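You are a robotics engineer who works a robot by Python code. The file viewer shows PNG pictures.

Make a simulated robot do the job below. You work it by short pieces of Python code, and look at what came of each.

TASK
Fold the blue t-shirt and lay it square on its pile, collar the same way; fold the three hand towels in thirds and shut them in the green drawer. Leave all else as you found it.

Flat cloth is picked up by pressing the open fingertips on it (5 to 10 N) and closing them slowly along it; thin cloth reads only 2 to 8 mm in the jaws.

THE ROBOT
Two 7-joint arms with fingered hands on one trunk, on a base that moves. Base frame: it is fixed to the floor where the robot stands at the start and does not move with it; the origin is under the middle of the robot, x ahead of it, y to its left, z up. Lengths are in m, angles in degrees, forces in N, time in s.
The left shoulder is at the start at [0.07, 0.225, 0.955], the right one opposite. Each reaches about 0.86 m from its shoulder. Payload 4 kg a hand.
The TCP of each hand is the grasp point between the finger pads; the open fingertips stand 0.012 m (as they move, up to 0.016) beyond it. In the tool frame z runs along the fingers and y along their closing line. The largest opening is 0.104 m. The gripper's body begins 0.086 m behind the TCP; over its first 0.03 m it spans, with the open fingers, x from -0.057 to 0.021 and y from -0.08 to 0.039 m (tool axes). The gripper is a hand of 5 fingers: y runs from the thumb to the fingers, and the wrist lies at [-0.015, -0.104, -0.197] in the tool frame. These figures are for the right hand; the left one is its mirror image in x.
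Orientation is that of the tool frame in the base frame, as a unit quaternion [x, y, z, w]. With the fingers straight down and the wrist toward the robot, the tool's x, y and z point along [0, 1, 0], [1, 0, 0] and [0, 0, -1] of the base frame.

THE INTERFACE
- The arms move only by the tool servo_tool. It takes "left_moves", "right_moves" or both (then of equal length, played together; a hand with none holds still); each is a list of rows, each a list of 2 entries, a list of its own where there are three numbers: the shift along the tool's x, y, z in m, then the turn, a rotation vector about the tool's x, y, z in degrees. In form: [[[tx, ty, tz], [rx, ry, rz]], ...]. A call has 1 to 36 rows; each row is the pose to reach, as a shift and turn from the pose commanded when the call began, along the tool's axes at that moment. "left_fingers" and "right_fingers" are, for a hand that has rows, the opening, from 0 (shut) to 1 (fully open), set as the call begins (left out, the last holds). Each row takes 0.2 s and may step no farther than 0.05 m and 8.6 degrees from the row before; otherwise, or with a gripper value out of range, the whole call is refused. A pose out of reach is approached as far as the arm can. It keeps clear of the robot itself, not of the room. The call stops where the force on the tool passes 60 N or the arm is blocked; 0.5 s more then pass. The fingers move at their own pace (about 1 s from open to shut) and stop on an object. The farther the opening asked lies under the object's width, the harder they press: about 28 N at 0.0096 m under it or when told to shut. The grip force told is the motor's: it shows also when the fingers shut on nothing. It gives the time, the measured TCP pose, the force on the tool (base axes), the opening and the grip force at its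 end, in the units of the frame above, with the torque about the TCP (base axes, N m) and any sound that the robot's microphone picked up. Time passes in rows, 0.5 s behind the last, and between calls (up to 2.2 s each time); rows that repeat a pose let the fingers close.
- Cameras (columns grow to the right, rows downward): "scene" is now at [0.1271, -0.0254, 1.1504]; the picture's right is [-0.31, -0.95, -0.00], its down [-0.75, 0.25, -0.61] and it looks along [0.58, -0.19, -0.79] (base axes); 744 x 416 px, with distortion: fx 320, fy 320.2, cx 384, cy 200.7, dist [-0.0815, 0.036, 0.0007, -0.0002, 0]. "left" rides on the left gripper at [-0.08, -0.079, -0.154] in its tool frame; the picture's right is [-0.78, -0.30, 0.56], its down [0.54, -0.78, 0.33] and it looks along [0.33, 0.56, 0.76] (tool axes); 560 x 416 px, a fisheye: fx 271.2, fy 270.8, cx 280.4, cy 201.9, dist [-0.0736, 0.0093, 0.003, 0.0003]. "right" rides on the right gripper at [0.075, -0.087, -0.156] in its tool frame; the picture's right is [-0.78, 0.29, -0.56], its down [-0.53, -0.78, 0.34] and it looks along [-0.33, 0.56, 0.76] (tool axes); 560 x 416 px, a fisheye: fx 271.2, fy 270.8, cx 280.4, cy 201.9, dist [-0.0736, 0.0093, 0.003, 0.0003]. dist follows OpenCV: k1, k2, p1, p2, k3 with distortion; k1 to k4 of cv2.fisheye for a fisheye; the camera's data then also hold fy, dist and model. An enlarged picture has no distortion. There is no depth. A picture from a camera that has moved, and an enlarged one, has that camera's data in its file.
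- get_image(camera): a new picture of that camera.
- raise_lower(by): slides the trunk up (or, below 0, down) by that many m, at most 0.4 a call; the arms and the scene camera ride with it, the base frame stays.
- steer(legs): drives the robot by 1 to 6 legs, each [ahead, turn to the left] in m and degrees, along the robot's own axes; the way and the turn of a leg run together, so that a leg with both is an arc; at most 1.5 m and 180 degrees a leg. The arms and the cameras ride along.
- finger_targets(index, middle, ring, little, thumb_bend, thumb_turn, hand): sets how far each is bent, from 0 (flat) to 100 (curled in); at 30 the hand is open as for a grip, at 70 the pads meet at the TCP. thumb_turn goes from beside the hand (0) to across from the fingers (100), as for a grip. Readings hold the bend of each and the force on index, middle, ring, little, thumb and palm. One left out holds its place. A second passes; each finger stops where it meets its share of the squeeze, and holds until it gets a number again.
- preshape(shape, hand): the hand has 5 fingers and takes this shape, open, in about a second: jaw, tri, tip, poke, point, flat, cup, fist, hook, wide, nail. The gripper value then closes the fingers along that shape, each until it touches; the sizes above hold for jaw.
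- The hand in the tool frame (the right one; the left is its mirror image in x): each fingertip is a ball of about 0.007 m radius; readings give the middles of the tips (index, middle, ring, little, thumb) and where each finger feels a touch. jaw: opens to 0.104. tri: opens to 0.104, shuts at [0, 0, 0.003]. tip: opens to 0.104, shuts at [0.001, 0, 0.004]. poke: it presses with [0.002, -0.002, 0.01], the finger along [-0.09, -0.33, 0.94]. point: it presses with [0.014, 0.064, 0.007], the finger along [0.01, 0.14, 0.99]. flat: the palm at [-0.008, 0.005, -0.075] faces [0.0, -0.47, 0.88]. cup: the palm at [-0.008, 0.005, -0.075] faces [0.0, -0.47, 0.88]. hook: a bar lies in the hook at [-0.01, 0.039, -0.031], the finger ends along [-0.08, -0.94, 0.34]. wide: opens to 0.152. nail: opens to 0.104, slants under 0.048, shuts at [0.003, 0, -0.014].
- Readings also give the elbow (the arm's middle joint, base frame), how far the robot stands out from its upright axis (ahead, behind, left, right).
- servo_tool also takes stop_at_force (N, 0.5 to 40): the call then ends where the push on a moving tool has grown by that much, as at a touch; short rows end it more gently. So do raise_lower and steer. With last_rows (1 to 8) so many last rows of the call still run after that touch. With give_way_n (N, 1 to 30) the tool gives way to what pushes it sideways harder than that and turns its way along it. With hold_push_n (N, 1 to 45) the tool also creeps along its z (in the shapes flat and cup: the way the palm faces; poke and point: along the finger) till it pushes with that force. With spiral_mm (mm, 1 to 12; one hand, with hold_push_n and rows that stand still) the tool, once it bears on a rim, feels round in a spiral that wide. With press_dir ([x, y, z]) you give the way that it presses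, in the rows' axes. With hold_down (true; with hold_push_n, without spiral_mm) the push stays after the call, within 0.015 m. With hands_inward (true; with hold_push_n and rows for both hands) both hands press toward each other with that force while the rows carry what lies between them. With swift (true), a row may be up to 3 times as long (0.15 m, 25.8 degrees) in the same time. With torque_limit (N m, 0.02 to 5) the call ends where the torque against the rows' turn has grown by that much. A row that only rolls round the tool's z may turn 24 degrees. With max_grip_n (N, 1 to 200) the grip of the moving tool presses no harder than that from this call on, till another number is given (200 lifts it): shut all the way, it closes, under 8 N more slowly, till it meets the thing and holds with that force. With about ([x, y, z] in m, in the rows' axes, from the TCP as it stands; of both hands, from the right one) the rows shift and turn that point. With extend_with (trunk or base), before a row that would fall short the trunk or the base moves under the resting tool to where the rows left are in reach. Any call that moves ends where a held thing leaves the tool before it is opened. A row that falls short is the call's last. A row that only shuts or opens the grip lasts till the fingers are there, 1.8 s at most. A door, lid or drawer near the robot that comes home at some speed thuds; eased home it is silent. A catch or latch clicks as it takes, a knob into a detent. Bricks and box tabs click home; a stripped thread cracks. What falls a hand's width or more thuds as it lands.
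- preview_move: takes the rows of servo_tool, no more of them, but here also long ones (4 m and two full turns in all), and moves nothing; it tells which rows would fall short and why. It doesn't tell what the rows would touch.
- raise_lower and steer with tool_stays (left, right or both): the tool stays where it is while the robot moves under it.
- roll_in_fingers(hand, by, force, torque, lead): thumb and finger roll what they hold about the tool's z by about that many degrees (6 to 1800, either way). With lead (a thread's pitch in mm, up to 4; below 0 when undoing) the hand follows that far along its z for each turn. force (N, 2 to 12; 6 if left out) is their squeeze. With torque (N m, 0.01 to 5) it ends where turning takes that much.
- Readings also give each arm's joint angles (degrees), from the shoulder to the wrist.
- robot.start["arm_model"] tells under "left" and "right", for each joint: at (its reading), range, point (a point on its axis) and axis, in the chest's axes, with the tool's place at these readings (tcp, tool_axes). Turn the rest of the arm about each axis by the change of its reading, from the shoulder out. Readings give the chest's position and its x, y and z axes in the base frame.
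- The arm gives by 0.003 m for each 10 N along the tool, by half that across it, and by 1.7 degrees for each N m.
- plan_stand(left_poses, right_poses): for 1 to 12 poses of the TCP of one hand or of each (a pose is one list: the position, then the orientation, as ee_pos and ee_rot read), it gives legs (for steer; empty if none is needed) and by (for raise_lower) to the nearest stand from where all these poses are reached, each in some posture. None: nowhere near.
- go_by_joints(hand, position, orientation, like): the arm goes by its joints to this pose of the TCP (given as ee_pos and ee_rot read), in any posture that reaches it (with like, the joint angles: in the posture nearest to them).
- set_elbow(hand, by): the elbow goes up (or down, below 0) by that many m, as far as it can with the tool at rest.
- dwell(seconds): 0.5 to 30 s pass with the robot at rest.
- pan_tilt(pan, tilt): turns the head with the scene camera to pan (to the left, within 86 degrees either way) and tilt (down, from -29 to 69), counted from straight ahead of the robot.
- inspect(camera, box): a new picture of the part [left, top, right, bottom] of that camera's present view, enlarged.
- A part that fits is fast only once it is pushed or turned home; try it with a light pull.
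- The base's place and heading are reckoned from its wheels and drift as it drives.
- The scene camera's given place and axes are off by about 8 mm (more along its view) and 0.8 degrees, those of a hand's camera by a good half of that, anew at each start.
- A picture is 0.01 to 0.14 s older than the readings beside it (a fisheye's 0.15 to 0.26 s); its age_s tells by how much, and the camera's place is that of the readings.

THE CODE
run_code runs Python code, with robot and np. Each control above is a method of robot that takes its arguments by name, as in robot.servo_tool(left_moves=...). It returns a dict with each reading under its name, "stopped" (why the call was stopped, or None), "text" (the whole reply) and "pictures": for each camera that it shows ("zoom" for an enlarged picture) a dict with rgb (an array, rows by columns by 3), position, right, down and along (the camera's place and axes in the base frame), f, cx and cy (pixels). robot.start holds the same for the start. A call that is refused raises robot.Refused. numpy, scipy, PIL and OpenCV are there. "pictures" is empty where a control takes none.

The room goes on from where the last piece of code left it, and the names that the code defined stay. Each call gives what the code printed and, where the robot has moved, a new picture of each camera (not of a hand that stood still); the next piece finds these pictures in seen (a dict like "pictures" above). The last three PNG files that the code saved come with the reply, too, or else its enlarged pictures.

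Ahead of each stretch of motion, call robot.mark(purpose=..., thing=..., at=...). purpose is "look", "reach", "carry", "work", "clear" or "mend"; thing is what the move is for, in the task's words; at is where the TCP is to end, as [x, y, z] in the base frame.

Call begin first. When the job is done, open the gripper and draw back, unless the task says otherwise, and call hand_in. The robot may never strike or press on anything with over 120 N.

Request:
begin()

```text
The code runs in /workdir/runs/start0.
clock: 0.0
left_ee_pos: [0.6106, 0.0181, 0.8896]
left_ee_rot: [0.706, 0.708, -0.001, -0.001]
left_wrist_force: [0.0, 0.0, 0.0]
left_moment: [0.0, 0.0, 0.0]
left_width: 0.1036
left_grip_force: 0.1
left_shape: jaw
left_bend: [30.0, 30.0, 30.0, 30.0, 30.0, 97.0]
left_finger forces: [0.0, 0.0, 0.0, 0.0, 0.0, 0.1]
left_fingertips: [[-0.0057, 0.0578, 0.0036], [0.0111, 0.0589, 0.0041], [0.0274, 0.06, 0.0006], [0.0429, 0.0568, -0.0189], [-0.0004, -0.0592, 0.0021]]
left_joint angles: [93.3, 16.5, -71.0, 86.3, 57.3, -95.0, 62.9]
left_elbow: [0.391, 0.301, 0.98]
right_ee_pos: [0.4348, -0.3631, 0.885]
right_ee_rot: [0.706, 0.708, 0.001, 0.001]
right_wrist_force: [0.0, 0.0, 0.0]
right_moment: [0.0, 0.0, 0.0]
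right_width: 0.1036
right_grip_force: 0.0
right_shape: jaw
right_bend: [30.0, 30.0, 30.0, 30.0, 30.0, 97.0]
right_finger forces: [0.0, 0.0, 0.1, 0.1, 0.1, 0.1]
right_fingertips: [[0.0059, 0.0575, 0.0028], [-0.0108, 0.0591, 0.005], [-0.0272, 0.0594, -0.0005], [-0.0425, 0.057, -0.0186], [-0.0005, -0.0583, 0.0023]]
right_joint angles: [40.1, 77.6, -7.2, 125.8, -102.4, 93.9, -143.6]
right_elbow: [0.133, -0.547, 0.911]
trunk travel left (down, up): [-0.45, 0.49]
robot x, y, heading: [-0.0016, 0.0017, 0.3]
stands out: [0.69, 0.27, 0.37, 0.62]
chest position: [0.0001, -0.0001, 0.9549]
chest axes: [[1.0, 0.0, -0.0002], [0.0, 1.0, 0.0001], [0.0002, -0.0001, 1.0]]
head pan, tilt: [-18.2, 52.5]
at 0 s; pictures: scene, right, left
```

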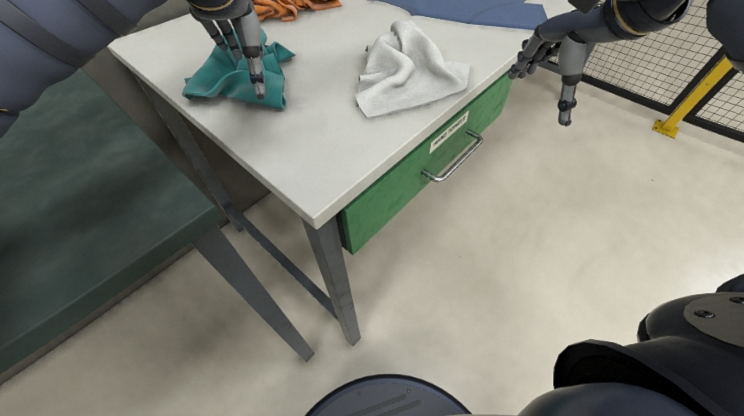

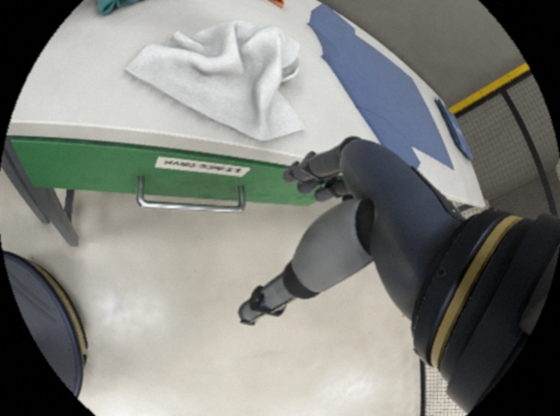

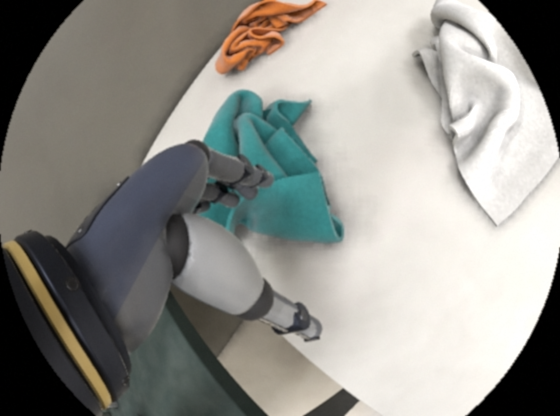

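```python
import json
s=robot.start
for k,v in s.items():
    if k=='pictures':
        for c,p in v.items():
            print(c,{kk:(vv if kk!='rgb' else vv.shape) for kk,vv in p.items()})
    elif k!='text': print(k,v)
print([m for m in dir(robot) if not m.startswith('_')])
```

```text
stopped None
clock 0.0
left_ee_pos [0.6106, 0.0181, 0.8896]
left_ee_rot [0.706, 0.708, -0.001, -0.001]
left_wrist_force [0.0, 0.0, 0.0]
left_moment [0.0, 0.0, 0.0]
left_width 0.1036
left_grip_force 0.1
left_shape jaw
left_bend [30.0, 30.0, 30.0, 30.0, 30.0, 97.0]
left_finger forces [0.0, 0.0, 0.0, 0.0, 0.0, 0.1]
left_fingertips [[-0.0057, 0.0578, 0.0036], [0.0111, 0.0589, 0.0041], [0.0274, 0.06, 0.0006], [0.0429, 0.0568, -0.0189], [-0.0004, -0.0592, 0.0021]]
left_joint angles [93.3, 16.5, -71.0, 86.3, 57.3, -95.0, 62.9]
left_elbow [0.391, 0.301, 0.98]
right_ee_pos [0.4348, -0.3631, 0.885]
right_ee_rot [0.706, 0.708, 0.001, 0.001]
right_wrist_force [0.0, 0.0, 0.0]
right_moment [0.0, 0.0, 0.0]
right_width 0.1036
right_grip_force 0.0
right_shape jaw
right_bend [30.0, 30.0, 30.0, 30.0, 30.0, 97.0]
right_finger forces [0.0, 0.0, 0.1, 0.1, 0.1, 0.1]
right_fingertips [[0.0059, 0.0575, 0.0028], [-0.0108, 0.0591, 0.005], [-0.0272, 0.0594, -0.0005], [-0.0425, 0.057, -0.0186], [-0.0005, -0.0583, 0.0023]]
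right_joint angles [40.1, 77.6, -7.2, 125.8, -102.4, 93.9, -143.6]
right_elbow [0.133, -0.547, 0.911]
trunk travel left (down, up) [-0.45, 0.49]
robot x, y, heading [-0.0016, 0.0017, 0.3]
stands out [0.69, 0.27, 0.37, 0.62]
chest position [0.0001, -0.0001, 0.9549]
chest axes [[1.0, 0.0, -0.0002], [0.0, 1.0, 0.0001], [0.0002, -0.0001, 1.0]]
head pan, tilt [-18.2, 52.5]
scene {'position': array([ 0.1271, -0.0254,  1.1504]), 'right': array([-3.122e-01, -9.500e-01, -1.000e-04]), 'down': array([-0.7538,  0.2478, -0.6086]), 'along': array([ 0.5782, -0.1899, -0.7935]), 'f': 320.0, 'cx': 384.0, 'cy': 200.7, 'fy': 320.2, 'dist': array([-0.0815,  0.036 ,  0.0007, -0.0002,  0.    ]), 'model': 'radial', 'age_s': 0.098, 'rgb': (416, 744, 3)}
right {'position': array([ 0.3474, -0.2883,  1.0402]), 'right': array([ 0.2939, -0.7758,  0.5583]), 'down': array([-0.7752, -0.5351, -0.3355]), 'along': array([ 0.5591, -0.3342, -0.7587]), 'f': 271.2, 'cx': 280.4, 'cy': 201.9, 'fy': 270.8, 'dist': array([-0.0736,  0.0093,  0.003 ,  0.0003]), 'model': 'fisheye', 'age_s': 0.185, 'rgb': (416, 560, 3)}
left {'position': array([ 0.5326, -0.0613,  1.0446]), 'right': array([-0.2962, -0.7763, -0.5563]), 'down': array([-0.7779,  0.5341, -0.3311]), 'along': array([ 0.5542,  0.3347, -0.7622]), 'f': 271.2, 'cx': 280.4, 'cy': 201.9, 'fy': 270.8, 'dist': array([-0.0736,  0.0093,  0.003 ,  0.0003]), 'model': 'fisheye', 'age_s': 0.226, 'rgb': (416, 560, 3)}
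arm_model {'left': {'at': [93.33, 16.55, -71.03, 86.26, 57.33, -95.03, 62.87], 'range': [[-66.0, 170.0], [-23.0, 147.0], [-147.0, 147.0], [2.0, 144.0], [-164.0, 164.0], [-115.0, 115.0], [-172.0, 172.0]], 'point': [[0.0699, 0.1551, 0.0001], [0.0699, 0.2251, 0.0], [0.1646, 0.2533, 0.0056], [0.3907, 0.301, 0.0252], [0.4404, 0.22, 0.06], [0.5061, 0.0332, 0.1323], [0.5392, 0.0333, 0.0883]], 'axis': [[0.0, -1.0, 0.0001], [-0.0582, 0.0001, 0.9983], [-0.957, -0.2848, -0.0557], [0.1474, -0.3117, -0.9387], [-0.3118, 0.886, -0.3432], [-0.7105, -0.4573, -0.5348], [-0.601, -0.0009, 0.7992]], 'slides': [False, False, False, False, False, False, False], 'tcp': [0.6104, 0.0184, -0.065], 'tool_axes': [[-0.0017, 1.0, -0.0002], [1.0, 0.0017, -0.001], [-0.001, -0.0002, -1.0]]}, 'right': {'at': [40.08, 77.55, -7.17, 125.83, -102.42, 93.91, -143.65], 'range': [[-66.0, 170.0], [-23.0, 147.0], [-147.0, 147.0], [2.0, 144.0], [-164.0, 164.0], [-115.0, 115.0], [-172.0, 172.0]], 'point': [[0.0699, -0.1549, 0.0001], [0.0699, -0.2249, 0.0001], [0.0836, -0.3215, -0.0162], [0.1324, -0.5466, -0.0433], [0.2038, -0.5032, 0.0138], [0.3298, -0.3781, 0.1274], [0.363, -0.378, 0.0836]], 'axis': [[0.0, -1.0, 0.0001], [-0.765, -0.0001, -0.644], [0.1388, -0.9765, -0.1647], [-0.5285, -0.2137, 0.8216], [0.5978, 0.5935, 0.5389], [-0.4751, 0.8037, -0.3583], [0.6035, 0.0013, -0.7974]], 'slides': [False, False, False, False, False, False, False], 'tcp': [0.4346, -0.3629, -0.0696], 'tool_axes': [[-0.003, 1.0, -0.0007], [1.0, 0.003, 0.0021], [0.0021, -0.0007, -1.0]]}}
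['Refused', 'start']
at 0 s; pictures: none, as the robot has not moved
```

```python
import cv2, numpy as np
from PIL import Image, ImageDraw
from scipy.spatial.transform import Rotation as R, Slerp
np.set_printoptions(precision=4,suppress=True,linewidth=160)
def Kof(p): return np.array([[p['f'],0,p['cx']],[0,p.get('fy',p['f']),p['cy']],[0,0,1.]])
def camR(p): return np.stack([p['right'],p['down'],p['along']],1)
def ray(p,uv):
    uv=np.array(uv,float).reshape(-1,1,2); K=Kof(p)
    d=p.get('dist'); m=p.get('model')
    if d is None or len(d)==0 or not np.any(d): n=(uv.reshape(-1,2)-K[:2,2])/np.array([K[0,0],K[1,1]])
    elif m=='fisheye': n=cv2.fisheye.undistortPoints(uv,K,np.array(d,float)).reshape(-1,2)
    else: n=cv2.undistortPointsIter(uv,K,np.array(d,float),None,None,(cv2.TERM_CRITERIA_COUNT|cv2.TERM_CRITERIA_EPS,50,1e-9)).reshape(-1,2)
    v=np.c_[n,np.ones(len(n))]@camR(p).T
    return v/np.linalg.norm(v,axis=1,keepdims=True)
def onz(p,uv,z):
    v=ray(p,uv); t=(z-p['position'][2])/v[:,2]
    return p['position']+v*t[:,None]
def proj(p,P):
    P=np.array(P,float).reshape(-1,3); c=(P-p['position'])@camR(p); K=Kof(p)
    d=p.get('dist'); m=p.get('model')
    if d is None or len(d)==0 or not np.any(d): 
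        return c[:,:2]/c[:,2:]*np.array([K[0,0],K[1,1]])+K[:2,2]
    if m=='fisheye':
        r=np.hypot(c[:,0],c[:,1]); th=np.arctan2(r,c[:,2]); td=th*(1+d[0]*th**2+d[1]*th**4+d[2]*th**6+d[3]*th**8)
        return c[:,:2]/np.maximum(r,1e-9)[:,None]*td[:,None]*np.array([K[0,0],K[1,1]])+K[:2,2]
    x=c[:,0]/c[:,2];y=c[:,1]/c[:,2];r2=x*x+y*y
    k=1+d[0]*r2+d[1]*r2**2+d[4]*r2**3
    xd=x*k+2*d[2]*x*y+d[3]*(r2+2*x*x); yd=y*k+d[2]*(r2+2*y*y)+2*d[3]*x*y
    o=np.c_[xd*K[0,0]+K[0,2],yd*K[1,1]+K[1,2]]
    o[(c[:,2]<=0.01)|(r2>3.0)]=-1e4
    return o
def tri(obs):
    A=np.zeros((3,3));b=np.zeros(3);L=[]
    for p,uv in obs:
        v=ray(p,uv)[0];M=np.eye(3)-np.outer(v,v);A+=M;b+=M@p['position'];L.append((M,p['position']))
    X=np.linalg.solve(A,b)
    return X,[round(float(np.linalg.norm(M@(X-o))),4) for M,o in L]
def save(p,name,s=2):
    a=p['rgb'] if isinstance(p,dict) else p
    im=Image.fromarray(np.asarray(a).astype(np.uint8)); im=im.resize((int(im.width*s),int(im.height*s)),Image.LANCZOS); im.save(name)
P0=robot.start['pictures']
print('corner',tri([(P0['scene'],(316,221)),(P0['right'],(5,125))]))
print('white corner A',tri([(P0['scene'],(367,117)),(P0['right'],(124,70)),(P0['left'],(499,226))]))
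print('white corner B',tri([(P0['scene'],(471,65)),(P0['right'],(304,130))]))
print('teal corner',tri([(P0['scene'],(284,109)),(P0['left'],(342,241))]))
robot.mark(purpose='look',thing='table with t-shirt, pile and towels',at=[0.4348,-0.3631,0.885])
r=robot.pan_tilt(pan=-35,tilt=28)
print(r['text'])
```

```text
corner (array([ 0.4179, -0.0122,  0.7422]), [0.0018, 0.0018])
white corner A (array([ 0.5531, -0.1389,  0.8064]), [0.0044, 0.0034, 0.0019])
white corner B (array([ 0.649 , -0.3846,  0.8097]), [0.002, 0.002])
teal corner (array([ 0.6253, -0.0033,  0.8078]), [0.0004, 0.0004])
clock: 1.3
left_ee_pos: [0.6107, 0.0182, 0.8896]
left_ee_rot: [0.706, 0.708, -0.001, -0.001]
left_wrist_force: [-0.4, 0.3, 0.3]
left_moment: [-0.01, -0.01, -0.04]
left_width: 0.1036
left_grip_force: 0.1
left_shape: jaw
left_bend: [30.0, 30.0, 30.0, 30.0, 30.0, 97.0]
left_finger forces: [0.0, 0.0, 0.1, 0.1, 0.1, 0.0]
left_fingertips: [[-0.0057, 0.0578, 0.0036], [0.0111, 0.0589, 0.0041], [0.0274, 0.06, 0.0006], [0.0429, 0.0568, -0.0189], [-0.0004, -0.0592, 0.0021]]
left_joint angles: [93.3, 16.5, -71.0, 86.3, 57.3, -95.0, 62.9]
left_elbow: [0.391, 0.301, 0.98]
right_ee_pos: [0.4348, -0.3632, 0.885]
right_ee_rot: [0.706, 0.708, 0.001, 0.001]
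right_wrist_force: [0.0, 0.0, 0.3]
right_moment: [-0.01, 0.05, -0.01]
right_width: 0.1036
right_grip_force: 0.0
right_shape: jaw
right_bend: [30.0, 30.0, 30.0, 30.0, 30.0, 97.0]
right_finger forces: [0.1, 0.0, 0.2, 0.0, 0.0, 0.1]
right_fingertips: [[0.0059, 0.0575, 0.0028], [-0.0108, 0.0591, 0.005], [-0.0272, 0.0594, -0.0005], [-0.0425, 0.057, -0.0186], [-0.0005, -0.0583, 0.0023]]
right_joint angles: [40.1, 77.6, -7.2, 125.8, -102.4, 93.9, -143.6]
right_elbow: [0.133, -0.547, 0.912]
trunk travel left (down, up): [-0.45, 0.49]
robot x, y, heading: [-0.0016, 0.0017, 0.3]
stands out: [0.69, 0.27, 0.37, 0.62]
chest position: [0.0001, -0.0001, 0.9549]
chest axes: [[1.0, 0.0, -0.0002], [0.0, 1.0, 0.0002], [0.0002, -0.0002, 1.0]]
head pan, tilt: [-35.0, 28.0]
at 1 s; pictures: scene
```

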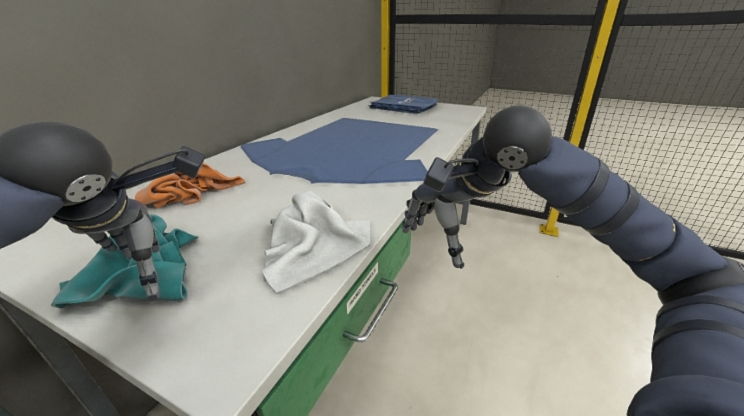

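```python
S1=seen['scene']
save(S1,'a.png',2.2)
z=robot.inspect(camera='scene',box=[220,80,500,230])['pictures']['zoom']; Z1=z
print(z['rgb'].shape,{k:v for k,v in z.items() if k!='rgb'})
save(z,'b.png',1.5)
z=robot.inspect(camera='scene',box=[355,80,455,130])['pictures']['zoom']; Z2=z
save(z,'c.png',1.5)
```

```text
(417, 744, 3) {'position': array([ 0.1325, -0.0577,  1.1897]), 'right': array([-0.573 , -0.8196,  0.    ]), 'down': array([-0.3854,  0.2695, -0.8825]), 'along': array([ 0.7233, -0.5056, -0.4703]), 'f': 828.7, 'cx': 437.0, 'cy': 330.6, 'age_s': 0.089}
at 1 s; pictures: a.png, b.png, c.png
```

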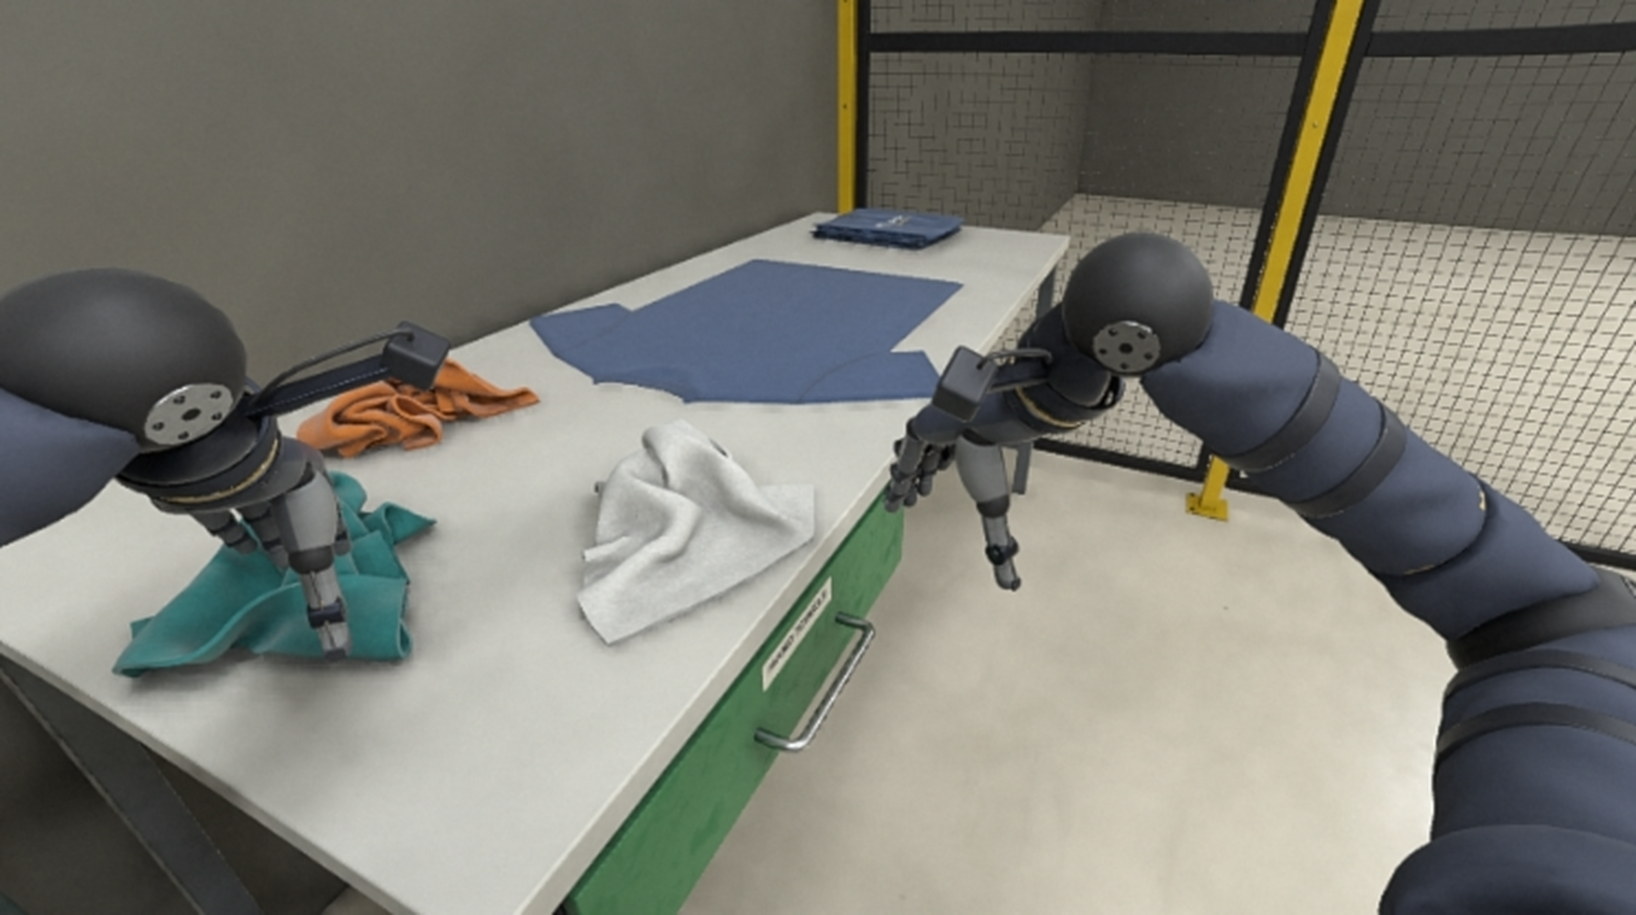

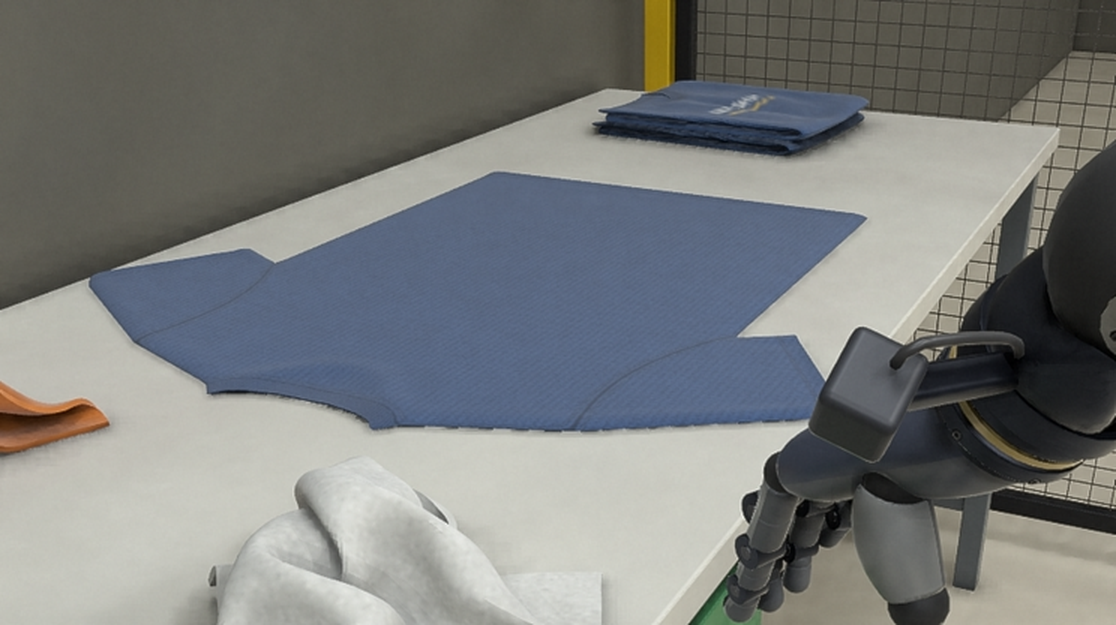

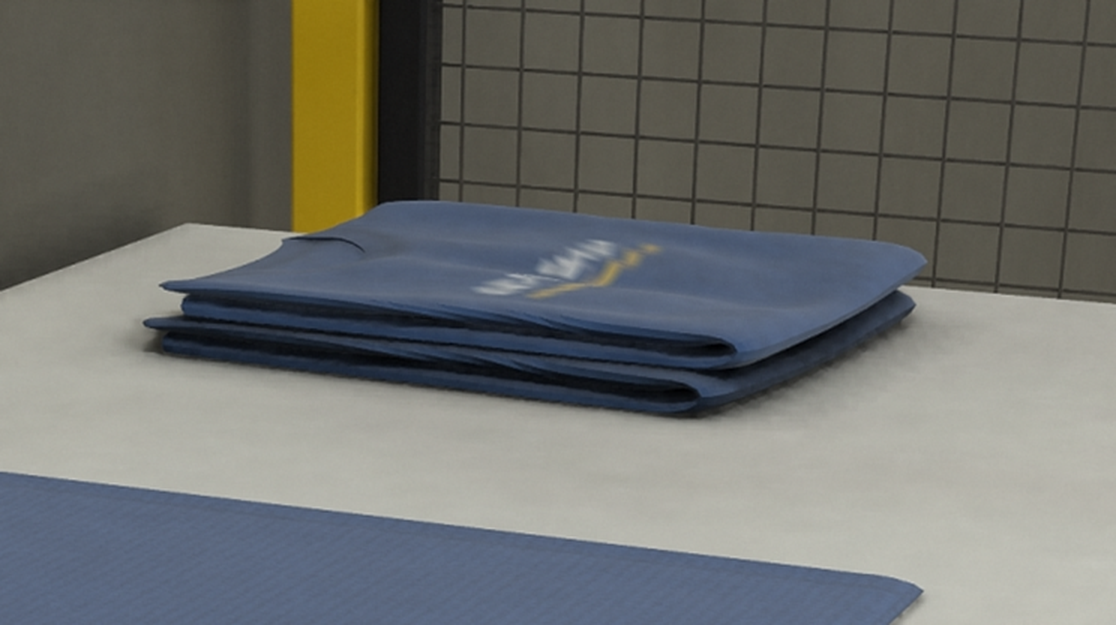

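```python
ZT=0.80
sc=P0['scene']
print('corner',onz(sc,[(316,221)],ZT))
pts={'fr':(1057/1.5,128/1.5),'br':(606/1.5,89/1.5),'f1':(655/1.5,622/1.5),'b1':(0,310/1.5)}
for k,v in pts.items(): print(k,onz(Z1,[v],ZT))
print('near edge',onz(S1,[(515/2.2,912/2.2),(890/2.2,455/2.2),(0,645/2.2),(415/2.2,912/2.2)],ZT))
print('bl',onz(sc,[(107,46)],ZT))
for k,v in dict(hemB=(497,172),hemF=(866,216),pitF=(737,337),slF1=(796,335),shF=(575,430),nkF=(372,428),nkB=(207,390),shB=(135,342),slB2=(89,281),slB1=(247,249),pitB=(275,264)).items():
    print(k,onz(Z1,[np.array(v)/1.5],ZT+0.003)[0])
```

```text
corner [[ 0.3784 -0.0134  0.8   ]]
fr [[ 1.3481 -1.6419  0.8   ]]
br [[ 2.0062 -1.2631  0.8   ]]
f1 [[ 0.6089 -0.3904  0.8   ]]
b1 [[ 1.3801 -0.1887  0.8   ]]
near edge [[ 0.3969 -0.0286  0.8   ]
 [ 0.6758 -0.5001  0.8   ]
 [ 0.8344  0.2582  0.8   ]
 [ 0.4269  0.0159  0.8   ]]
bl [[1.0266 0.3698 0.8   ]]
hemB [ 1.5754 -0.816   0.803 ]
hemF [ 1.1478 -1.0616  0.803 ]
pitF [ 0.9276 -0.7     0.803 ]
slF1 [ 0.9019 -0.7453  0.803 ]
shF [ 0.8455 -0.4839  0.803 ]
nkF [ 0.9342 -0.3631  0.803 ]
nkB [ 1.0749 -0.2856  0.803 ]
shB [ 1.2153 -0.2674  0.803 ]
slB2 [ 1.4117 -0.2752  0.803 ]
slB1 [ 1.4278 -0.4375  0.803 ]
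pitB [ 1.3604 -0.4436  0.803 ]
at 1 s; pictures: none, as the robot has not moved
```

```python
TH=np.radians(30.7); O=np.array([0.378,-0.013,0.])
def setT(th,o):
    global TH,O,U,V,RT
    TH=th;O=np.array(o,float);U=np.array([np.cos(TH),np.sin(TH),0]);V=np.array([-np.sin(TH),np.cos(TH),0]);RT=np.stack([U,V,[0,0,1]],1)
setT(TH,O)
def T2B(p): return np.array(p,float)@RT.T+O
def B2T(p): return (np.array(p,float)-O)@RT
def top(p,name=None,u=(-0.1,0.8),v=(-2.0,0.1),z=None,res=0.0015,grid=0.1,marks=None):
    z=ZT if z is None else z
    us=np.arange(u[1],u[0],-res); vs=np.arange(v[1],v[0],-res)
    VV,UU=np.meshgrid(vs,us)
    ps=p if isinstance(p,list) else [p]
    out=np.zeros(UU.shape+(3,),np.uint8)
    for q in ps:
        uv=proj(q,T2B(np.c_[UU.ravel(),VV.ravel(),np.full(UU.size,z)])).reshape(UU.shape+(2,)).astype(np.float32)
        im=cv2.remap(np.ascontiguousarray(q['rgb']).astype(np.uint8),uv[...,0],uv[...,1],cv2.INTER_CUBIC)
        h,w=q['rgb'].shape[:2]
        m=(uv[...,0]>1)&(uv[...,0]<w-2)&(uv[...,1]>1)&(uv[...,1]<h-2)
        out[m]=im[m]
    raw=out.copy()
    I=Image.fromarray(out);d=ImageDraw.Draw(I,'RGBA')
    if grid:
        for a in np.arange(np.ceil(u[0]/grid)*grid,u[1],grid):
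            y=(u[1]-a)/res; d.line([(0,y),(I.width,y)],fill=(255,0,0,70)); d.text((2,y-11),'%.2f'%a,fill=(255,40,40,255))
        for b in np.arange(np.ceil(v[0]/grid)*grid,v[1],grid):
            x=(v[1]-b)/res; d.line([(x,0),(x,I.height)],fill=(255,0,0,70)); d.text((x+2,2),'%.2f'%b,fill=(255,40,40,255))
    for m in (marks or []):
        x=(v[1]-m[1])/res;y=(u[1]-m[0])/res; d.ellipse([x-3,y-3,x+3,y+3],outline=(255,255,0,255))
    if name: I.save(name)
    return raw
top([S1,Z1,Z2],'a.png')
top(P0['scene'],'b.png',u=(-0.9,1.0),v=(-1.2,0.9),res=0.002)
for k,v in dict(hemB=(497,172),hemF=(866,216),pitF=(737,337),slF1=(796,335),shF=(575,430),nkF=(372,428),nkB=(207,390),shB=(135,342),slB2=(89,281),slB1=(247,249),pitB=(275,264)).items():
    print(k,B2T(onz(Z1,[np.array(v)/1.5],ZT+0.003)[0]))
print('robot',B2T([0,0,0]))
print('floor legs',B2T(onz(sc,[(354,343),(308,358),(238,229),(384,376),(470,412),(306,412)],0)))
print('green table',B2T(onz(sc,[(222,212),(0,350),(85,75)],0.6)))
print('fence post',B2T(onz(S1,[(549,231),(744,258)],0)),B2T(onz(sc,[(666,130)],0)))
```

```text
hemB [ 0.6196 -1.3018  0.803 ]
hemF [ 0.1265 -1.2947  0.803 ]
pitF [ 0.1218 -0.8713  0.803 ]
slF1 [ 0.0766 -0.8971  0.803 ]
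shF [ 0.1615 -0.6436  0.803 ]
nkF [ 0.2995 -0.585   0.803 ]
nkB [ 0.46   -0.5902  0.803 ]
shB [ 0.5901 -0.6462  0.803 ]
slB2 [ 0.755  -0.7532  0.803 ]
slB1 [ 0.6859 -0.901   0.803 ]
pitB [ 0.6249 -0.8718  0.803 ]
robot [-0.3184  0.2042  0.    ]
floor legs [[ 0.0328 -0.0186  0.    ]
 [ 0.1143  0.1184  0.    ]
 [ 0.7313 -0.0183  0.    ]
 [-0.112  -0.0086  0.    ]
 [-0.379  -0.1049  0.    ]
 [ 0.0012  0.2263  0.    ]]
green table [[0.298  0.0514 0.6   ]
 [0.3269 0.443  0.6   ]
 [1.1513 0.0554 0.6   ]]
fence post [[-0.5222 -2.0118  0.    ]
 [-1.6291 -2.1804  0.    ]] [[-0.5293 -2.0052  0.    ]]
at 1 s; pictures: a.png, b.png
```

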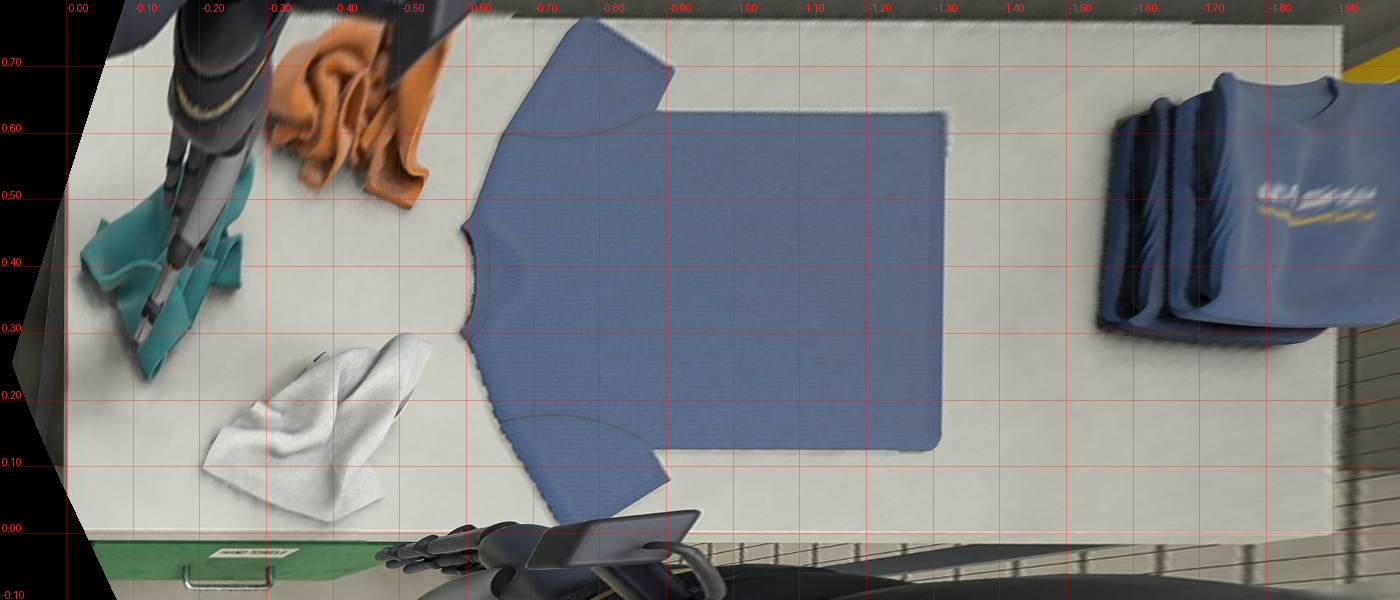

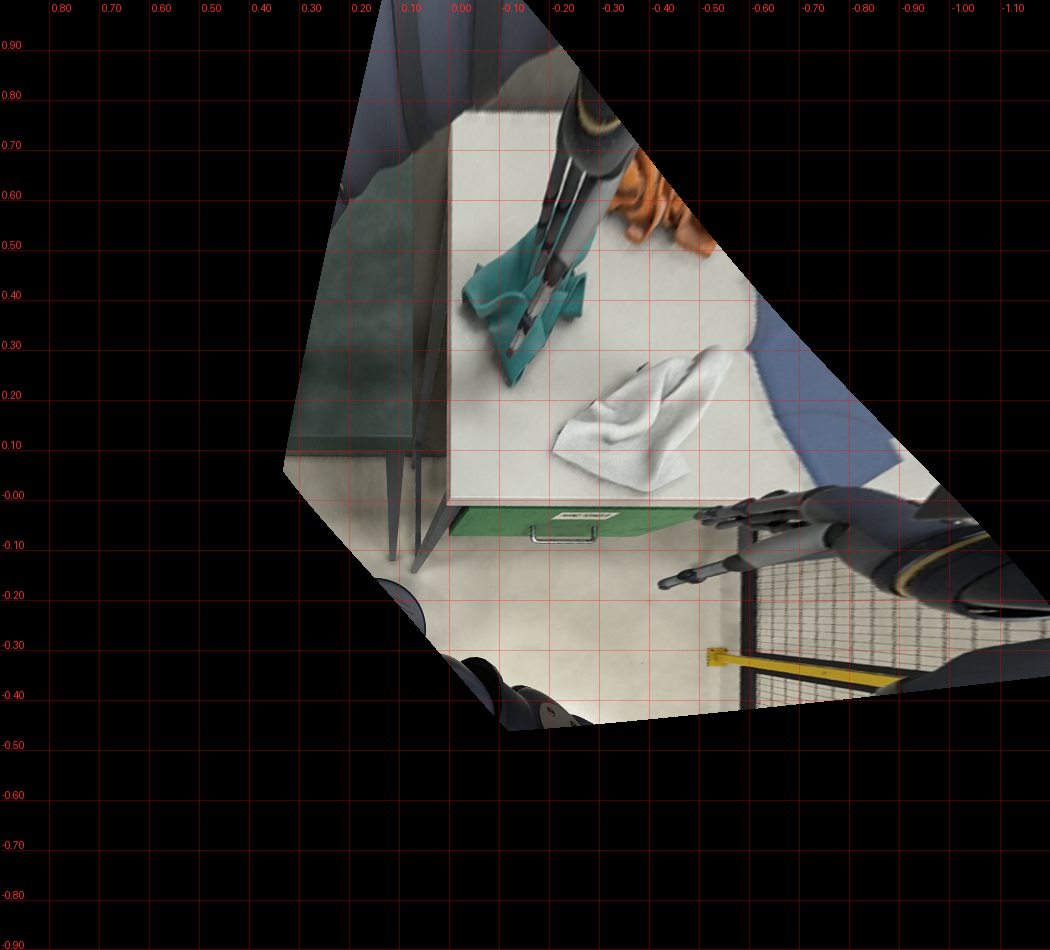

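```python
AM=robot.start['arm_model']
def fk(h,q,full=False):
    m=AM[h]; Rm=np.eye(3); t=np.zeros(3); pts=[]; axs=[]
    for i in range(7):
        a=np.array(m['axis'][i]);a=a/np.linalg.norm(a);p=np.array(m['point'][i])
        pts.append(Rm@p+t); axs.append(Rm@a)
        Ri=R.from_rotvec(a*np.radians(q[i]-m['at'][i])).as_matrix()
        t=t+Rm@(p-Ri@p); Rm=Rm@Ri
    P=Rm@np.array(m['tcp'])+t; A=Rm@np.array(m['tool_axes']).T
    return (P,A,np.array(pts),np.array(axs)) if full else (P,A)
last=r
def pose(h,r=None):
    r=r or last
    return np.array(r[h+'_ee_pos']),R.from_quat(r[h+'_ee_rot'])
def rows_to(h,poses,start=None):
    p0,r0=start or pose(h)
    return [[r0.inv().apply(np.array(p)-p0).tolist(),np.degrees((r0.inv()*q).as_rotvec()).tolist()] for p,q in poses]
p0,r0=pose('right')
for tgt in ([0.3,-0.1,0.885],[0.2,0,0.7],[0.2,0,0.5]):
    pr=robot.preview_move(right_moves=rows_to('right',[(tgt,r0)]))
    print(tgt,pr['text']); print([k for k in pr.keys()])
print(robot.plan_stand(left_poses=[list(T2B([0.72,-0.78,0.81]))+list((R.from_euler('z',TH)*R.from_quat([.7071,.7071,0,0])).as_quat())],right_poses=[list(T2B([0.61,-1.27,0.81]))+list((R.from_euler('z',TH)*R.from_quat([.7071,.7071,0,0])).as_quat())]))
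```

```text
[0.3, -0.1, 0.885] right hand would fall short: row 1 (row 1: joint 4 at its end (1 is at the shoulder); short by 0.156 m and 0.0 degrees; the last pose is in reach with the trunk moved by -0.05 m; with extend_with the robot looks for a place from which the rows are in reach)
right fingertips at the last pose, as now bent (base frame): [[0.358, -0.094, 0.882], [0.359, -0.111, 0.881], [0.359, -0.128, 0.885], [0.357, -0.143, 0.904], [0.241, -0.1, 0.883]]
['stopped', 'text', 'right hand would fall short', 'right fingertips at the last pose, as now bent (base frame)', 'pictures']
[0.2, 0, 0.7] right hand would fall short: row 1 (row 1: joint 4 at its end (1 is at the shoulder); short by 0.366 m and 0.0 degrees; the last pose is in reach with the trunk moved by 0.2 m; with extend_with the robot looks for a place from which the rows are in reach)
right fingertips at the last pose, as now bent (base frame): [[0.258, 0.006, 0.697], [0.259, -0.011, 0.696], [0.259, -0.028, 0.7], [0.257, -0.043, 0.719], [0.141, 0.0, 0.698]]
['stopped', 'text', 'right hand would fall short', 'right fingertips at the last pose, as now bent (base frame)', 'pictures']
[0.2, 0, 0.5] right hand would fall short: row 1 (row 1: joint 4 at its end (1 is at the shoulder); short by 0.468 m and 0.0 degrees; another posture of the arm reaches the last pose; with extend_with the robot looks for a place from which the rows are in reach)
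right fingertips at the last pose, as now bent (base frame): [[0.257, 0.006, 0.497], [0.258, -0.011, 0.496], [0.259, -0.028, 0.5], [0.257, -0.043, 0.519], [0.14, 0.0, 0.498]]
['stopped', 'text', 'right hand would fall short', 'right fingertips at the last pose, as now bent (base frame)', 'pictures']
{'stopped': None, 'text': 'legs: [[0.0, -42.3], [1.115, 0.0], [0.0, 57.3]]\nby: 0.1', 'legs': [[0.0, -42.3], [1.115, 0.0], [0.0, 57.3]], 'by': 0.1, 'pictures': {}}
at 1 s; pictures: scene
```

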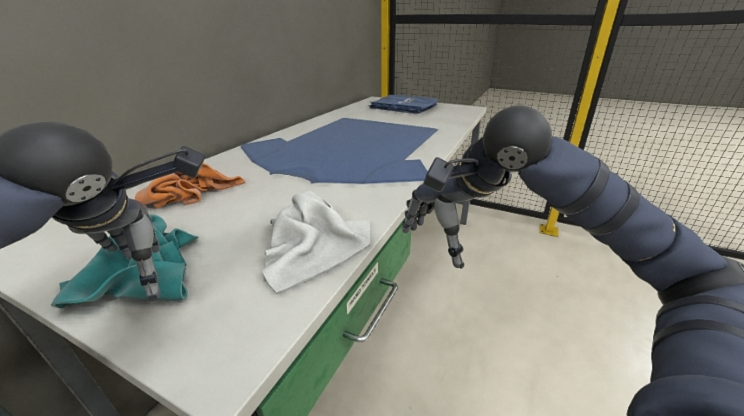

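```python
DOWN=R.from_quat([.70710678,.70710678,0,0])
def Rz(a): return R.from_euler('z',a,degrees=True)
def Ry(a): return R.from_euler('y',a,degrees=True)
def Rx(a): return R.from_euler('x',a,degrees=True)
q=Rz(90)*DOWN   # fingers toward +y
for z in (0.45,0.55,0.65,0.75):
    path=[([0.45,-0.3,z+0.05],Rz(45)*DOWN),([0.35,-0.05,z],q)]+[([x,0.0,z],q) for x in np.arange(0.3,-0.01,-0.02)]
    pr=robot.preview_move(right_moves=rows_to('right',path))
    print(z,pr['text'].split('\n')[0])
```

```text
0.45 right hand would fall short: row 11, 12, 13, 14, 15, 16, 17, 18 (row 11: joint 5, 7 at its end (1 is at the shoulder); short by 0.01 m and 0.0 degrees; another posture of the arm reaches the last pose; with extend_with the robot looks for a place from which the rows are in reach)
0.55 right hand would fall short: row 1, 2, 11, 12, 13, 14, 15, 16, 17, 18 (row 1: joint 3, 7 at its end (1 is at the shoulder); short by 0.06 m and 9.0 degrees; the last pose is in reach with the trunk moved by 0.05 m; with extend_with the robot looks for a place from which the rows are in reach)
0.65 right hand would fall short: row 1, 2, 3, 7, 8, 9, 10, 11, 12, 13, 14, 15, 16, 17, 18 (row 1: joint 7 at its end (1 is at the shoulder); short by 0.064 m and 14.0 degrees; the last pose is in reach with the trunk moved by 0.15 m; with extend_with the robot looks for a place from which the rows are in reach)
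0.75 right hand would fall short: row 1, 2, 3, 6, 7, 8, 9, 10, 11, 12, 13, 14, 15, 16, 17, 18 (row 1: joint 7 at its end (1 is at the shoulder); short by 0.035 m and 14.0 degrees; the last pose is in reach with the trunk moved by 0.25 m; with extend_with the robot looks for a place from which the rows are in reach)
at 1 s; pictures: scene
```

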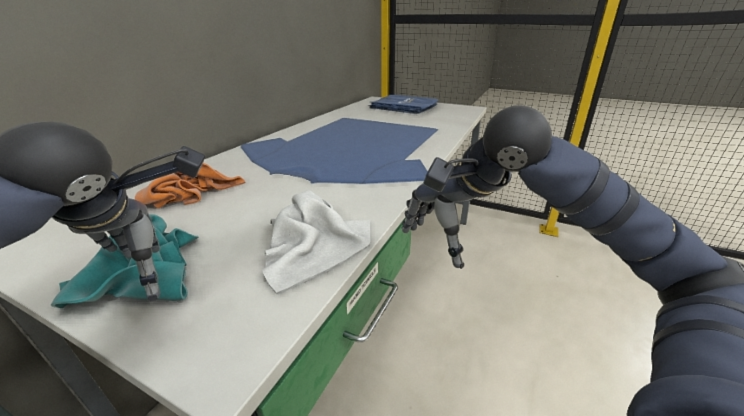

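```python
from scipy.optimize import least_squares
LIM=np.array(AM['left']['range'])
def _rot(a,t):
    K=np.array([[0,-a[2],a[1]],[a[2],0,-a[0]],[-a[1],a[0],0]]);return np.eye(3)+np.sin(t)*K+(1-np.cos(t))*K@K
_M={h:dict(ax=[np.array(a)/np.linalg.norm(a) for a in AM[h]['axis']],pt=[np.array(p) for p in AM[h]['point']],at=np.array(AM[h]['at']),tcp=np.array(AM[h]['tcp']),A=R.from_matrix(np.array(AM[h]['tool_axes']).T).as_matrix()) for h in AM}
def fk(h,q,full=False):
    m=_M[h]; Rm=np.eye(3); t=np.zeros(3); pts=[]; axs=[]; d=np.radians(np.array(q)-m['at'])
    for i in range(7):
        a=m['ax'][i];p=m['pt'][i]
        pts.append(Rm@p+t); axs.append(Rm@a)
        Ri=_rot(a,d[i]); t=t+Rm@(p-Ri@p); Rm=Rm@Ri
    P=Rm@m['tcp']+t; A=Rm@m['A']
    return (P,A,np.array(pts),np.array(axs)) if full else (P,A)
def ik(h,P,Rq,q0,it=60,center=0.02):
    # chest frame
    q=np.array(q0,float); Am=Rq.as_matrix(); mid=LIM.mean(1); half=(LIM[:,1]-LIM[:,0])/2
    for k in range(it):
        p,A,pts,axs=fk(h,q,True)
        e=np.r_[P-p,0.25*R.from_matrix(Am@A.T).as_rotvec()]
        J=np.vstack([np.cross(axs,p-pts).T,0.25*axs.T])
        free=np.ones(7,bool)
        for _ in range(3):
            Jf=J*free; Ji=Jf.T@np.linalg.inv(Jf@Jf.T+1e-4*np.eye(6))
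            x=(q-mid)/half; g=-center*(x**7)*5*free*(k<it-8)
            dq=np.degrees(Ji@e+(np.eye(7)-Ji@Jf)@g)
            bad=((q>=LIM[:,1]-1)&(dq>0))|((q<=LIM[:,0]+1)&(dq<0))
            if not (bad&free).any(): break
            free&=~bad
        m=np.abs(dq).max()
        if m>12: dq*=12/m
        q=np.clip(q+dq,LIM[:,0]+1,LIM[:,1]-1)
        if m<0.05: break
    p,A=fk(h,q)
    return q,np.linalg.norm(P-p),np.degrees(np.linalg.norm(R.from_matrix(Am@A.T).as_rotvec()))
C=np.array([0,0,0.9549])
q0=np.array(AM['left']['at'])
for z in (0.55,0.62,0.70,0.78,0.86):
    # fingers pointing back at the trunk, a little down
    d=np.array([-0.55,-0.65,-0.52]);d/=np.linalg.norm(d)
    best=None
    for roll in range(0,360,30):
        rr=R.align_vectors([d],[[0,0,1]])[0]*R.from_euler('z',roll,degrees=True)
        q,ep,er=ik('left',np.array([0.25,0.03,z])-C,rr,q0)
        q2,ep2,er2=ik('left',np.array([0.02,0.0,z])-C,rr,q)
        if ep<0.003 and ep2<0.003:
            sc_=np.abs(q-q0).sum()
            if best is None or sc_<best[0]: best=(sc_,q,rr,q2)
    if best is None: print(z,'none'); continue
    path=[]
    for s in np.linspace(0.2,1,5):
        p,A=fk('left',q0+(best[1]-q0)*s); path.append((p+C,R.from_matrix(A)))
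    xs=np.arange(0.22,-0.11,-0.02)
    path+=[([x,0.0,z],best[2]) for x in xs]
    pr=robot.preview_move(left_moves=rows_to('left',path))
    print(z,best[1].round(),pr['text'].split('\n')[0])
print(dict(zip(range(6,30),xs.round(2))))
```

```text
0.55 [ 34.  44. -76. 126.  57. -73. 117.] left hand would fall short: row 12, 13, 14, 15, 16, 17, 18, 19, 20, 21, 22 (row 12: the arm would meet the robot's body; short by 0.009 m and 0.0 degrees; no clear posture reaches the last pose from here; it does with the base -0.1 m ahead and 0.0 to the left and the trunk moved by 0.15; with extend_with the robot looks for a place from which the rows are in reach)
0.62 [  84.   23. -121.  102.  140.  -75.  166.] left hand would fall short: row 17, 18, 19, 20, 21, 22 (row 17: the arm would meet the robot's body; short by 0.008 m and 0.0 degrees; no clear posture reaches the last pose from here; it does with the base -0.2 m ahead and 0.0 to the left; with extend_with the robot looks for a place from which the rows are in reach)
0.7 [  97.   25. -121.  110.  149.  -76.  168.] left hand would fall short: row 10, 11, 12, 13, 14, 15, 16, 17, 18, 19, 20, 21, 22 (row 10: the arm would meet the robot's body; short by 0.018 m and 0.0 degrees; no clear posture reaches the last pose from here; it does with the base -0.2 m ahead and 0.0 to the left and the trunk moved by 0.15; with extend_with the robot looks for a place from which the rows are in reach)
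0.78 none
0.86 none
{6: np.float64(0.22), 7: np.float64(0.2), 8: np.float64(0.18), 9: np.float64(0.16), 10: np.float64(0.14), 11: np.float64(0.12), 12: np.float64(0.1), 13: np.float64(0.08), 14: np.float64(0.06), 15: np.float64(0.04), 16: np.float64(0.02), 17: np.float64(0.0), 18: np.float64(-0.02), 19: np.float64(-0.04), 20: np.float64(-0.06), 21: np.float64(-0.08), 22: np.float64(-0.1)}
at 1 s; pictures: scene
```

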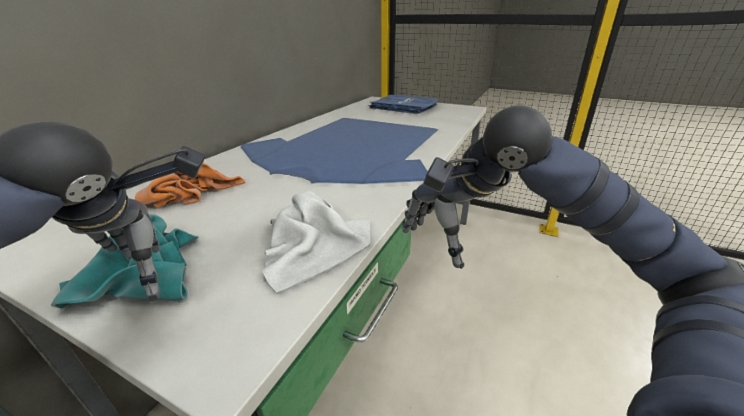

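```python
def brief(r,hs=('left','right')):
    global last
    last=r
    o=['t=%.1f stopped=%s'%(r.get('clock',-1),r['stopped'])]
    for h in hs:
        if h+'_ee_pos' in r:
            o.append('%s T=%s F=%s w=%.4f g=%.1f ff=%s q=%s'%(h,B2T(r[h+'_ee_pos']).round(4),np.round(np.array(r[h+'_wrist_force'])@RT,1),r[h+'_width'],r[h+'_grip_force'],r[h+'_finger forces'],np.round(r[h+'_joint angles']).astype(int).tolist()))
    known=('clock','left_','right_','trunk travel','robot x','stands out','chest ','head pan')
    ex=[l for l in r['text'].split('\n') if not l.startswith(known)]
    if ex: o.append('  | '+' | '.join(ex))
    print('\n'.join(o))
def base(r=None):
    r=r or last; b=r['robot x, y, heading']; t=B2T([b[0],b[1],0]); return np.array([t[0],t[1],b[2]-np.degrees(TH)])
robot.mark(purpose='reach',thing='blue t-shirt',at=[0.4348,-0.3631,1.085])
brief(robot.raise_lower(by=0.2))
robot.mark(purpose='look',thing='floor along the table',at=[0.4348,-0.3631,1.085])
brief(robot.pan_tilt(pan=-72,tilt=42))
```

```text
t=4.3 stopped=None
left T=[ 0.2161 -0.0925  1.0888] F=[-1.6  0.5 -0.3] w=0.1036 g=0.1 ff=[0.0, 0.0, 0.0, 0.1, 0.1, 0.0] q=[93, 16, -71, 86, 57, -95, 63]
right T=[-0.1297 -0.3309  1.0844] F=[-2.3  0.9  0.1] w=0.1036 g=0.0 ff=[0.0, 0.0, 0.0, 0.0, 0.0, 0.0] q=[39, 78, -7, 126, -103, 94, -144]
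t=5.8 stopped=None
left T=[ 0.2157 -0.0924  1.0897] F=[-2.2  0.6 -0.2] w=0.1036 g=0.1 ff=[0.1, 0.0, 0.0, 0.1, 0.0, 0.1] q=[93, 16, -71, 86, 57, -95, 63]
right T=[-0.13   -0.3302  1.0849] F=[-2.1  0.6  0.4] w=0.1036 g=0.2 ff=[0.0, 0.0, 0.0, 0.1, 0.0, 0.0] q=[39, 77, -7, 126, -103, 94, -144]
at 6 s; pictures: scene, right, left
```

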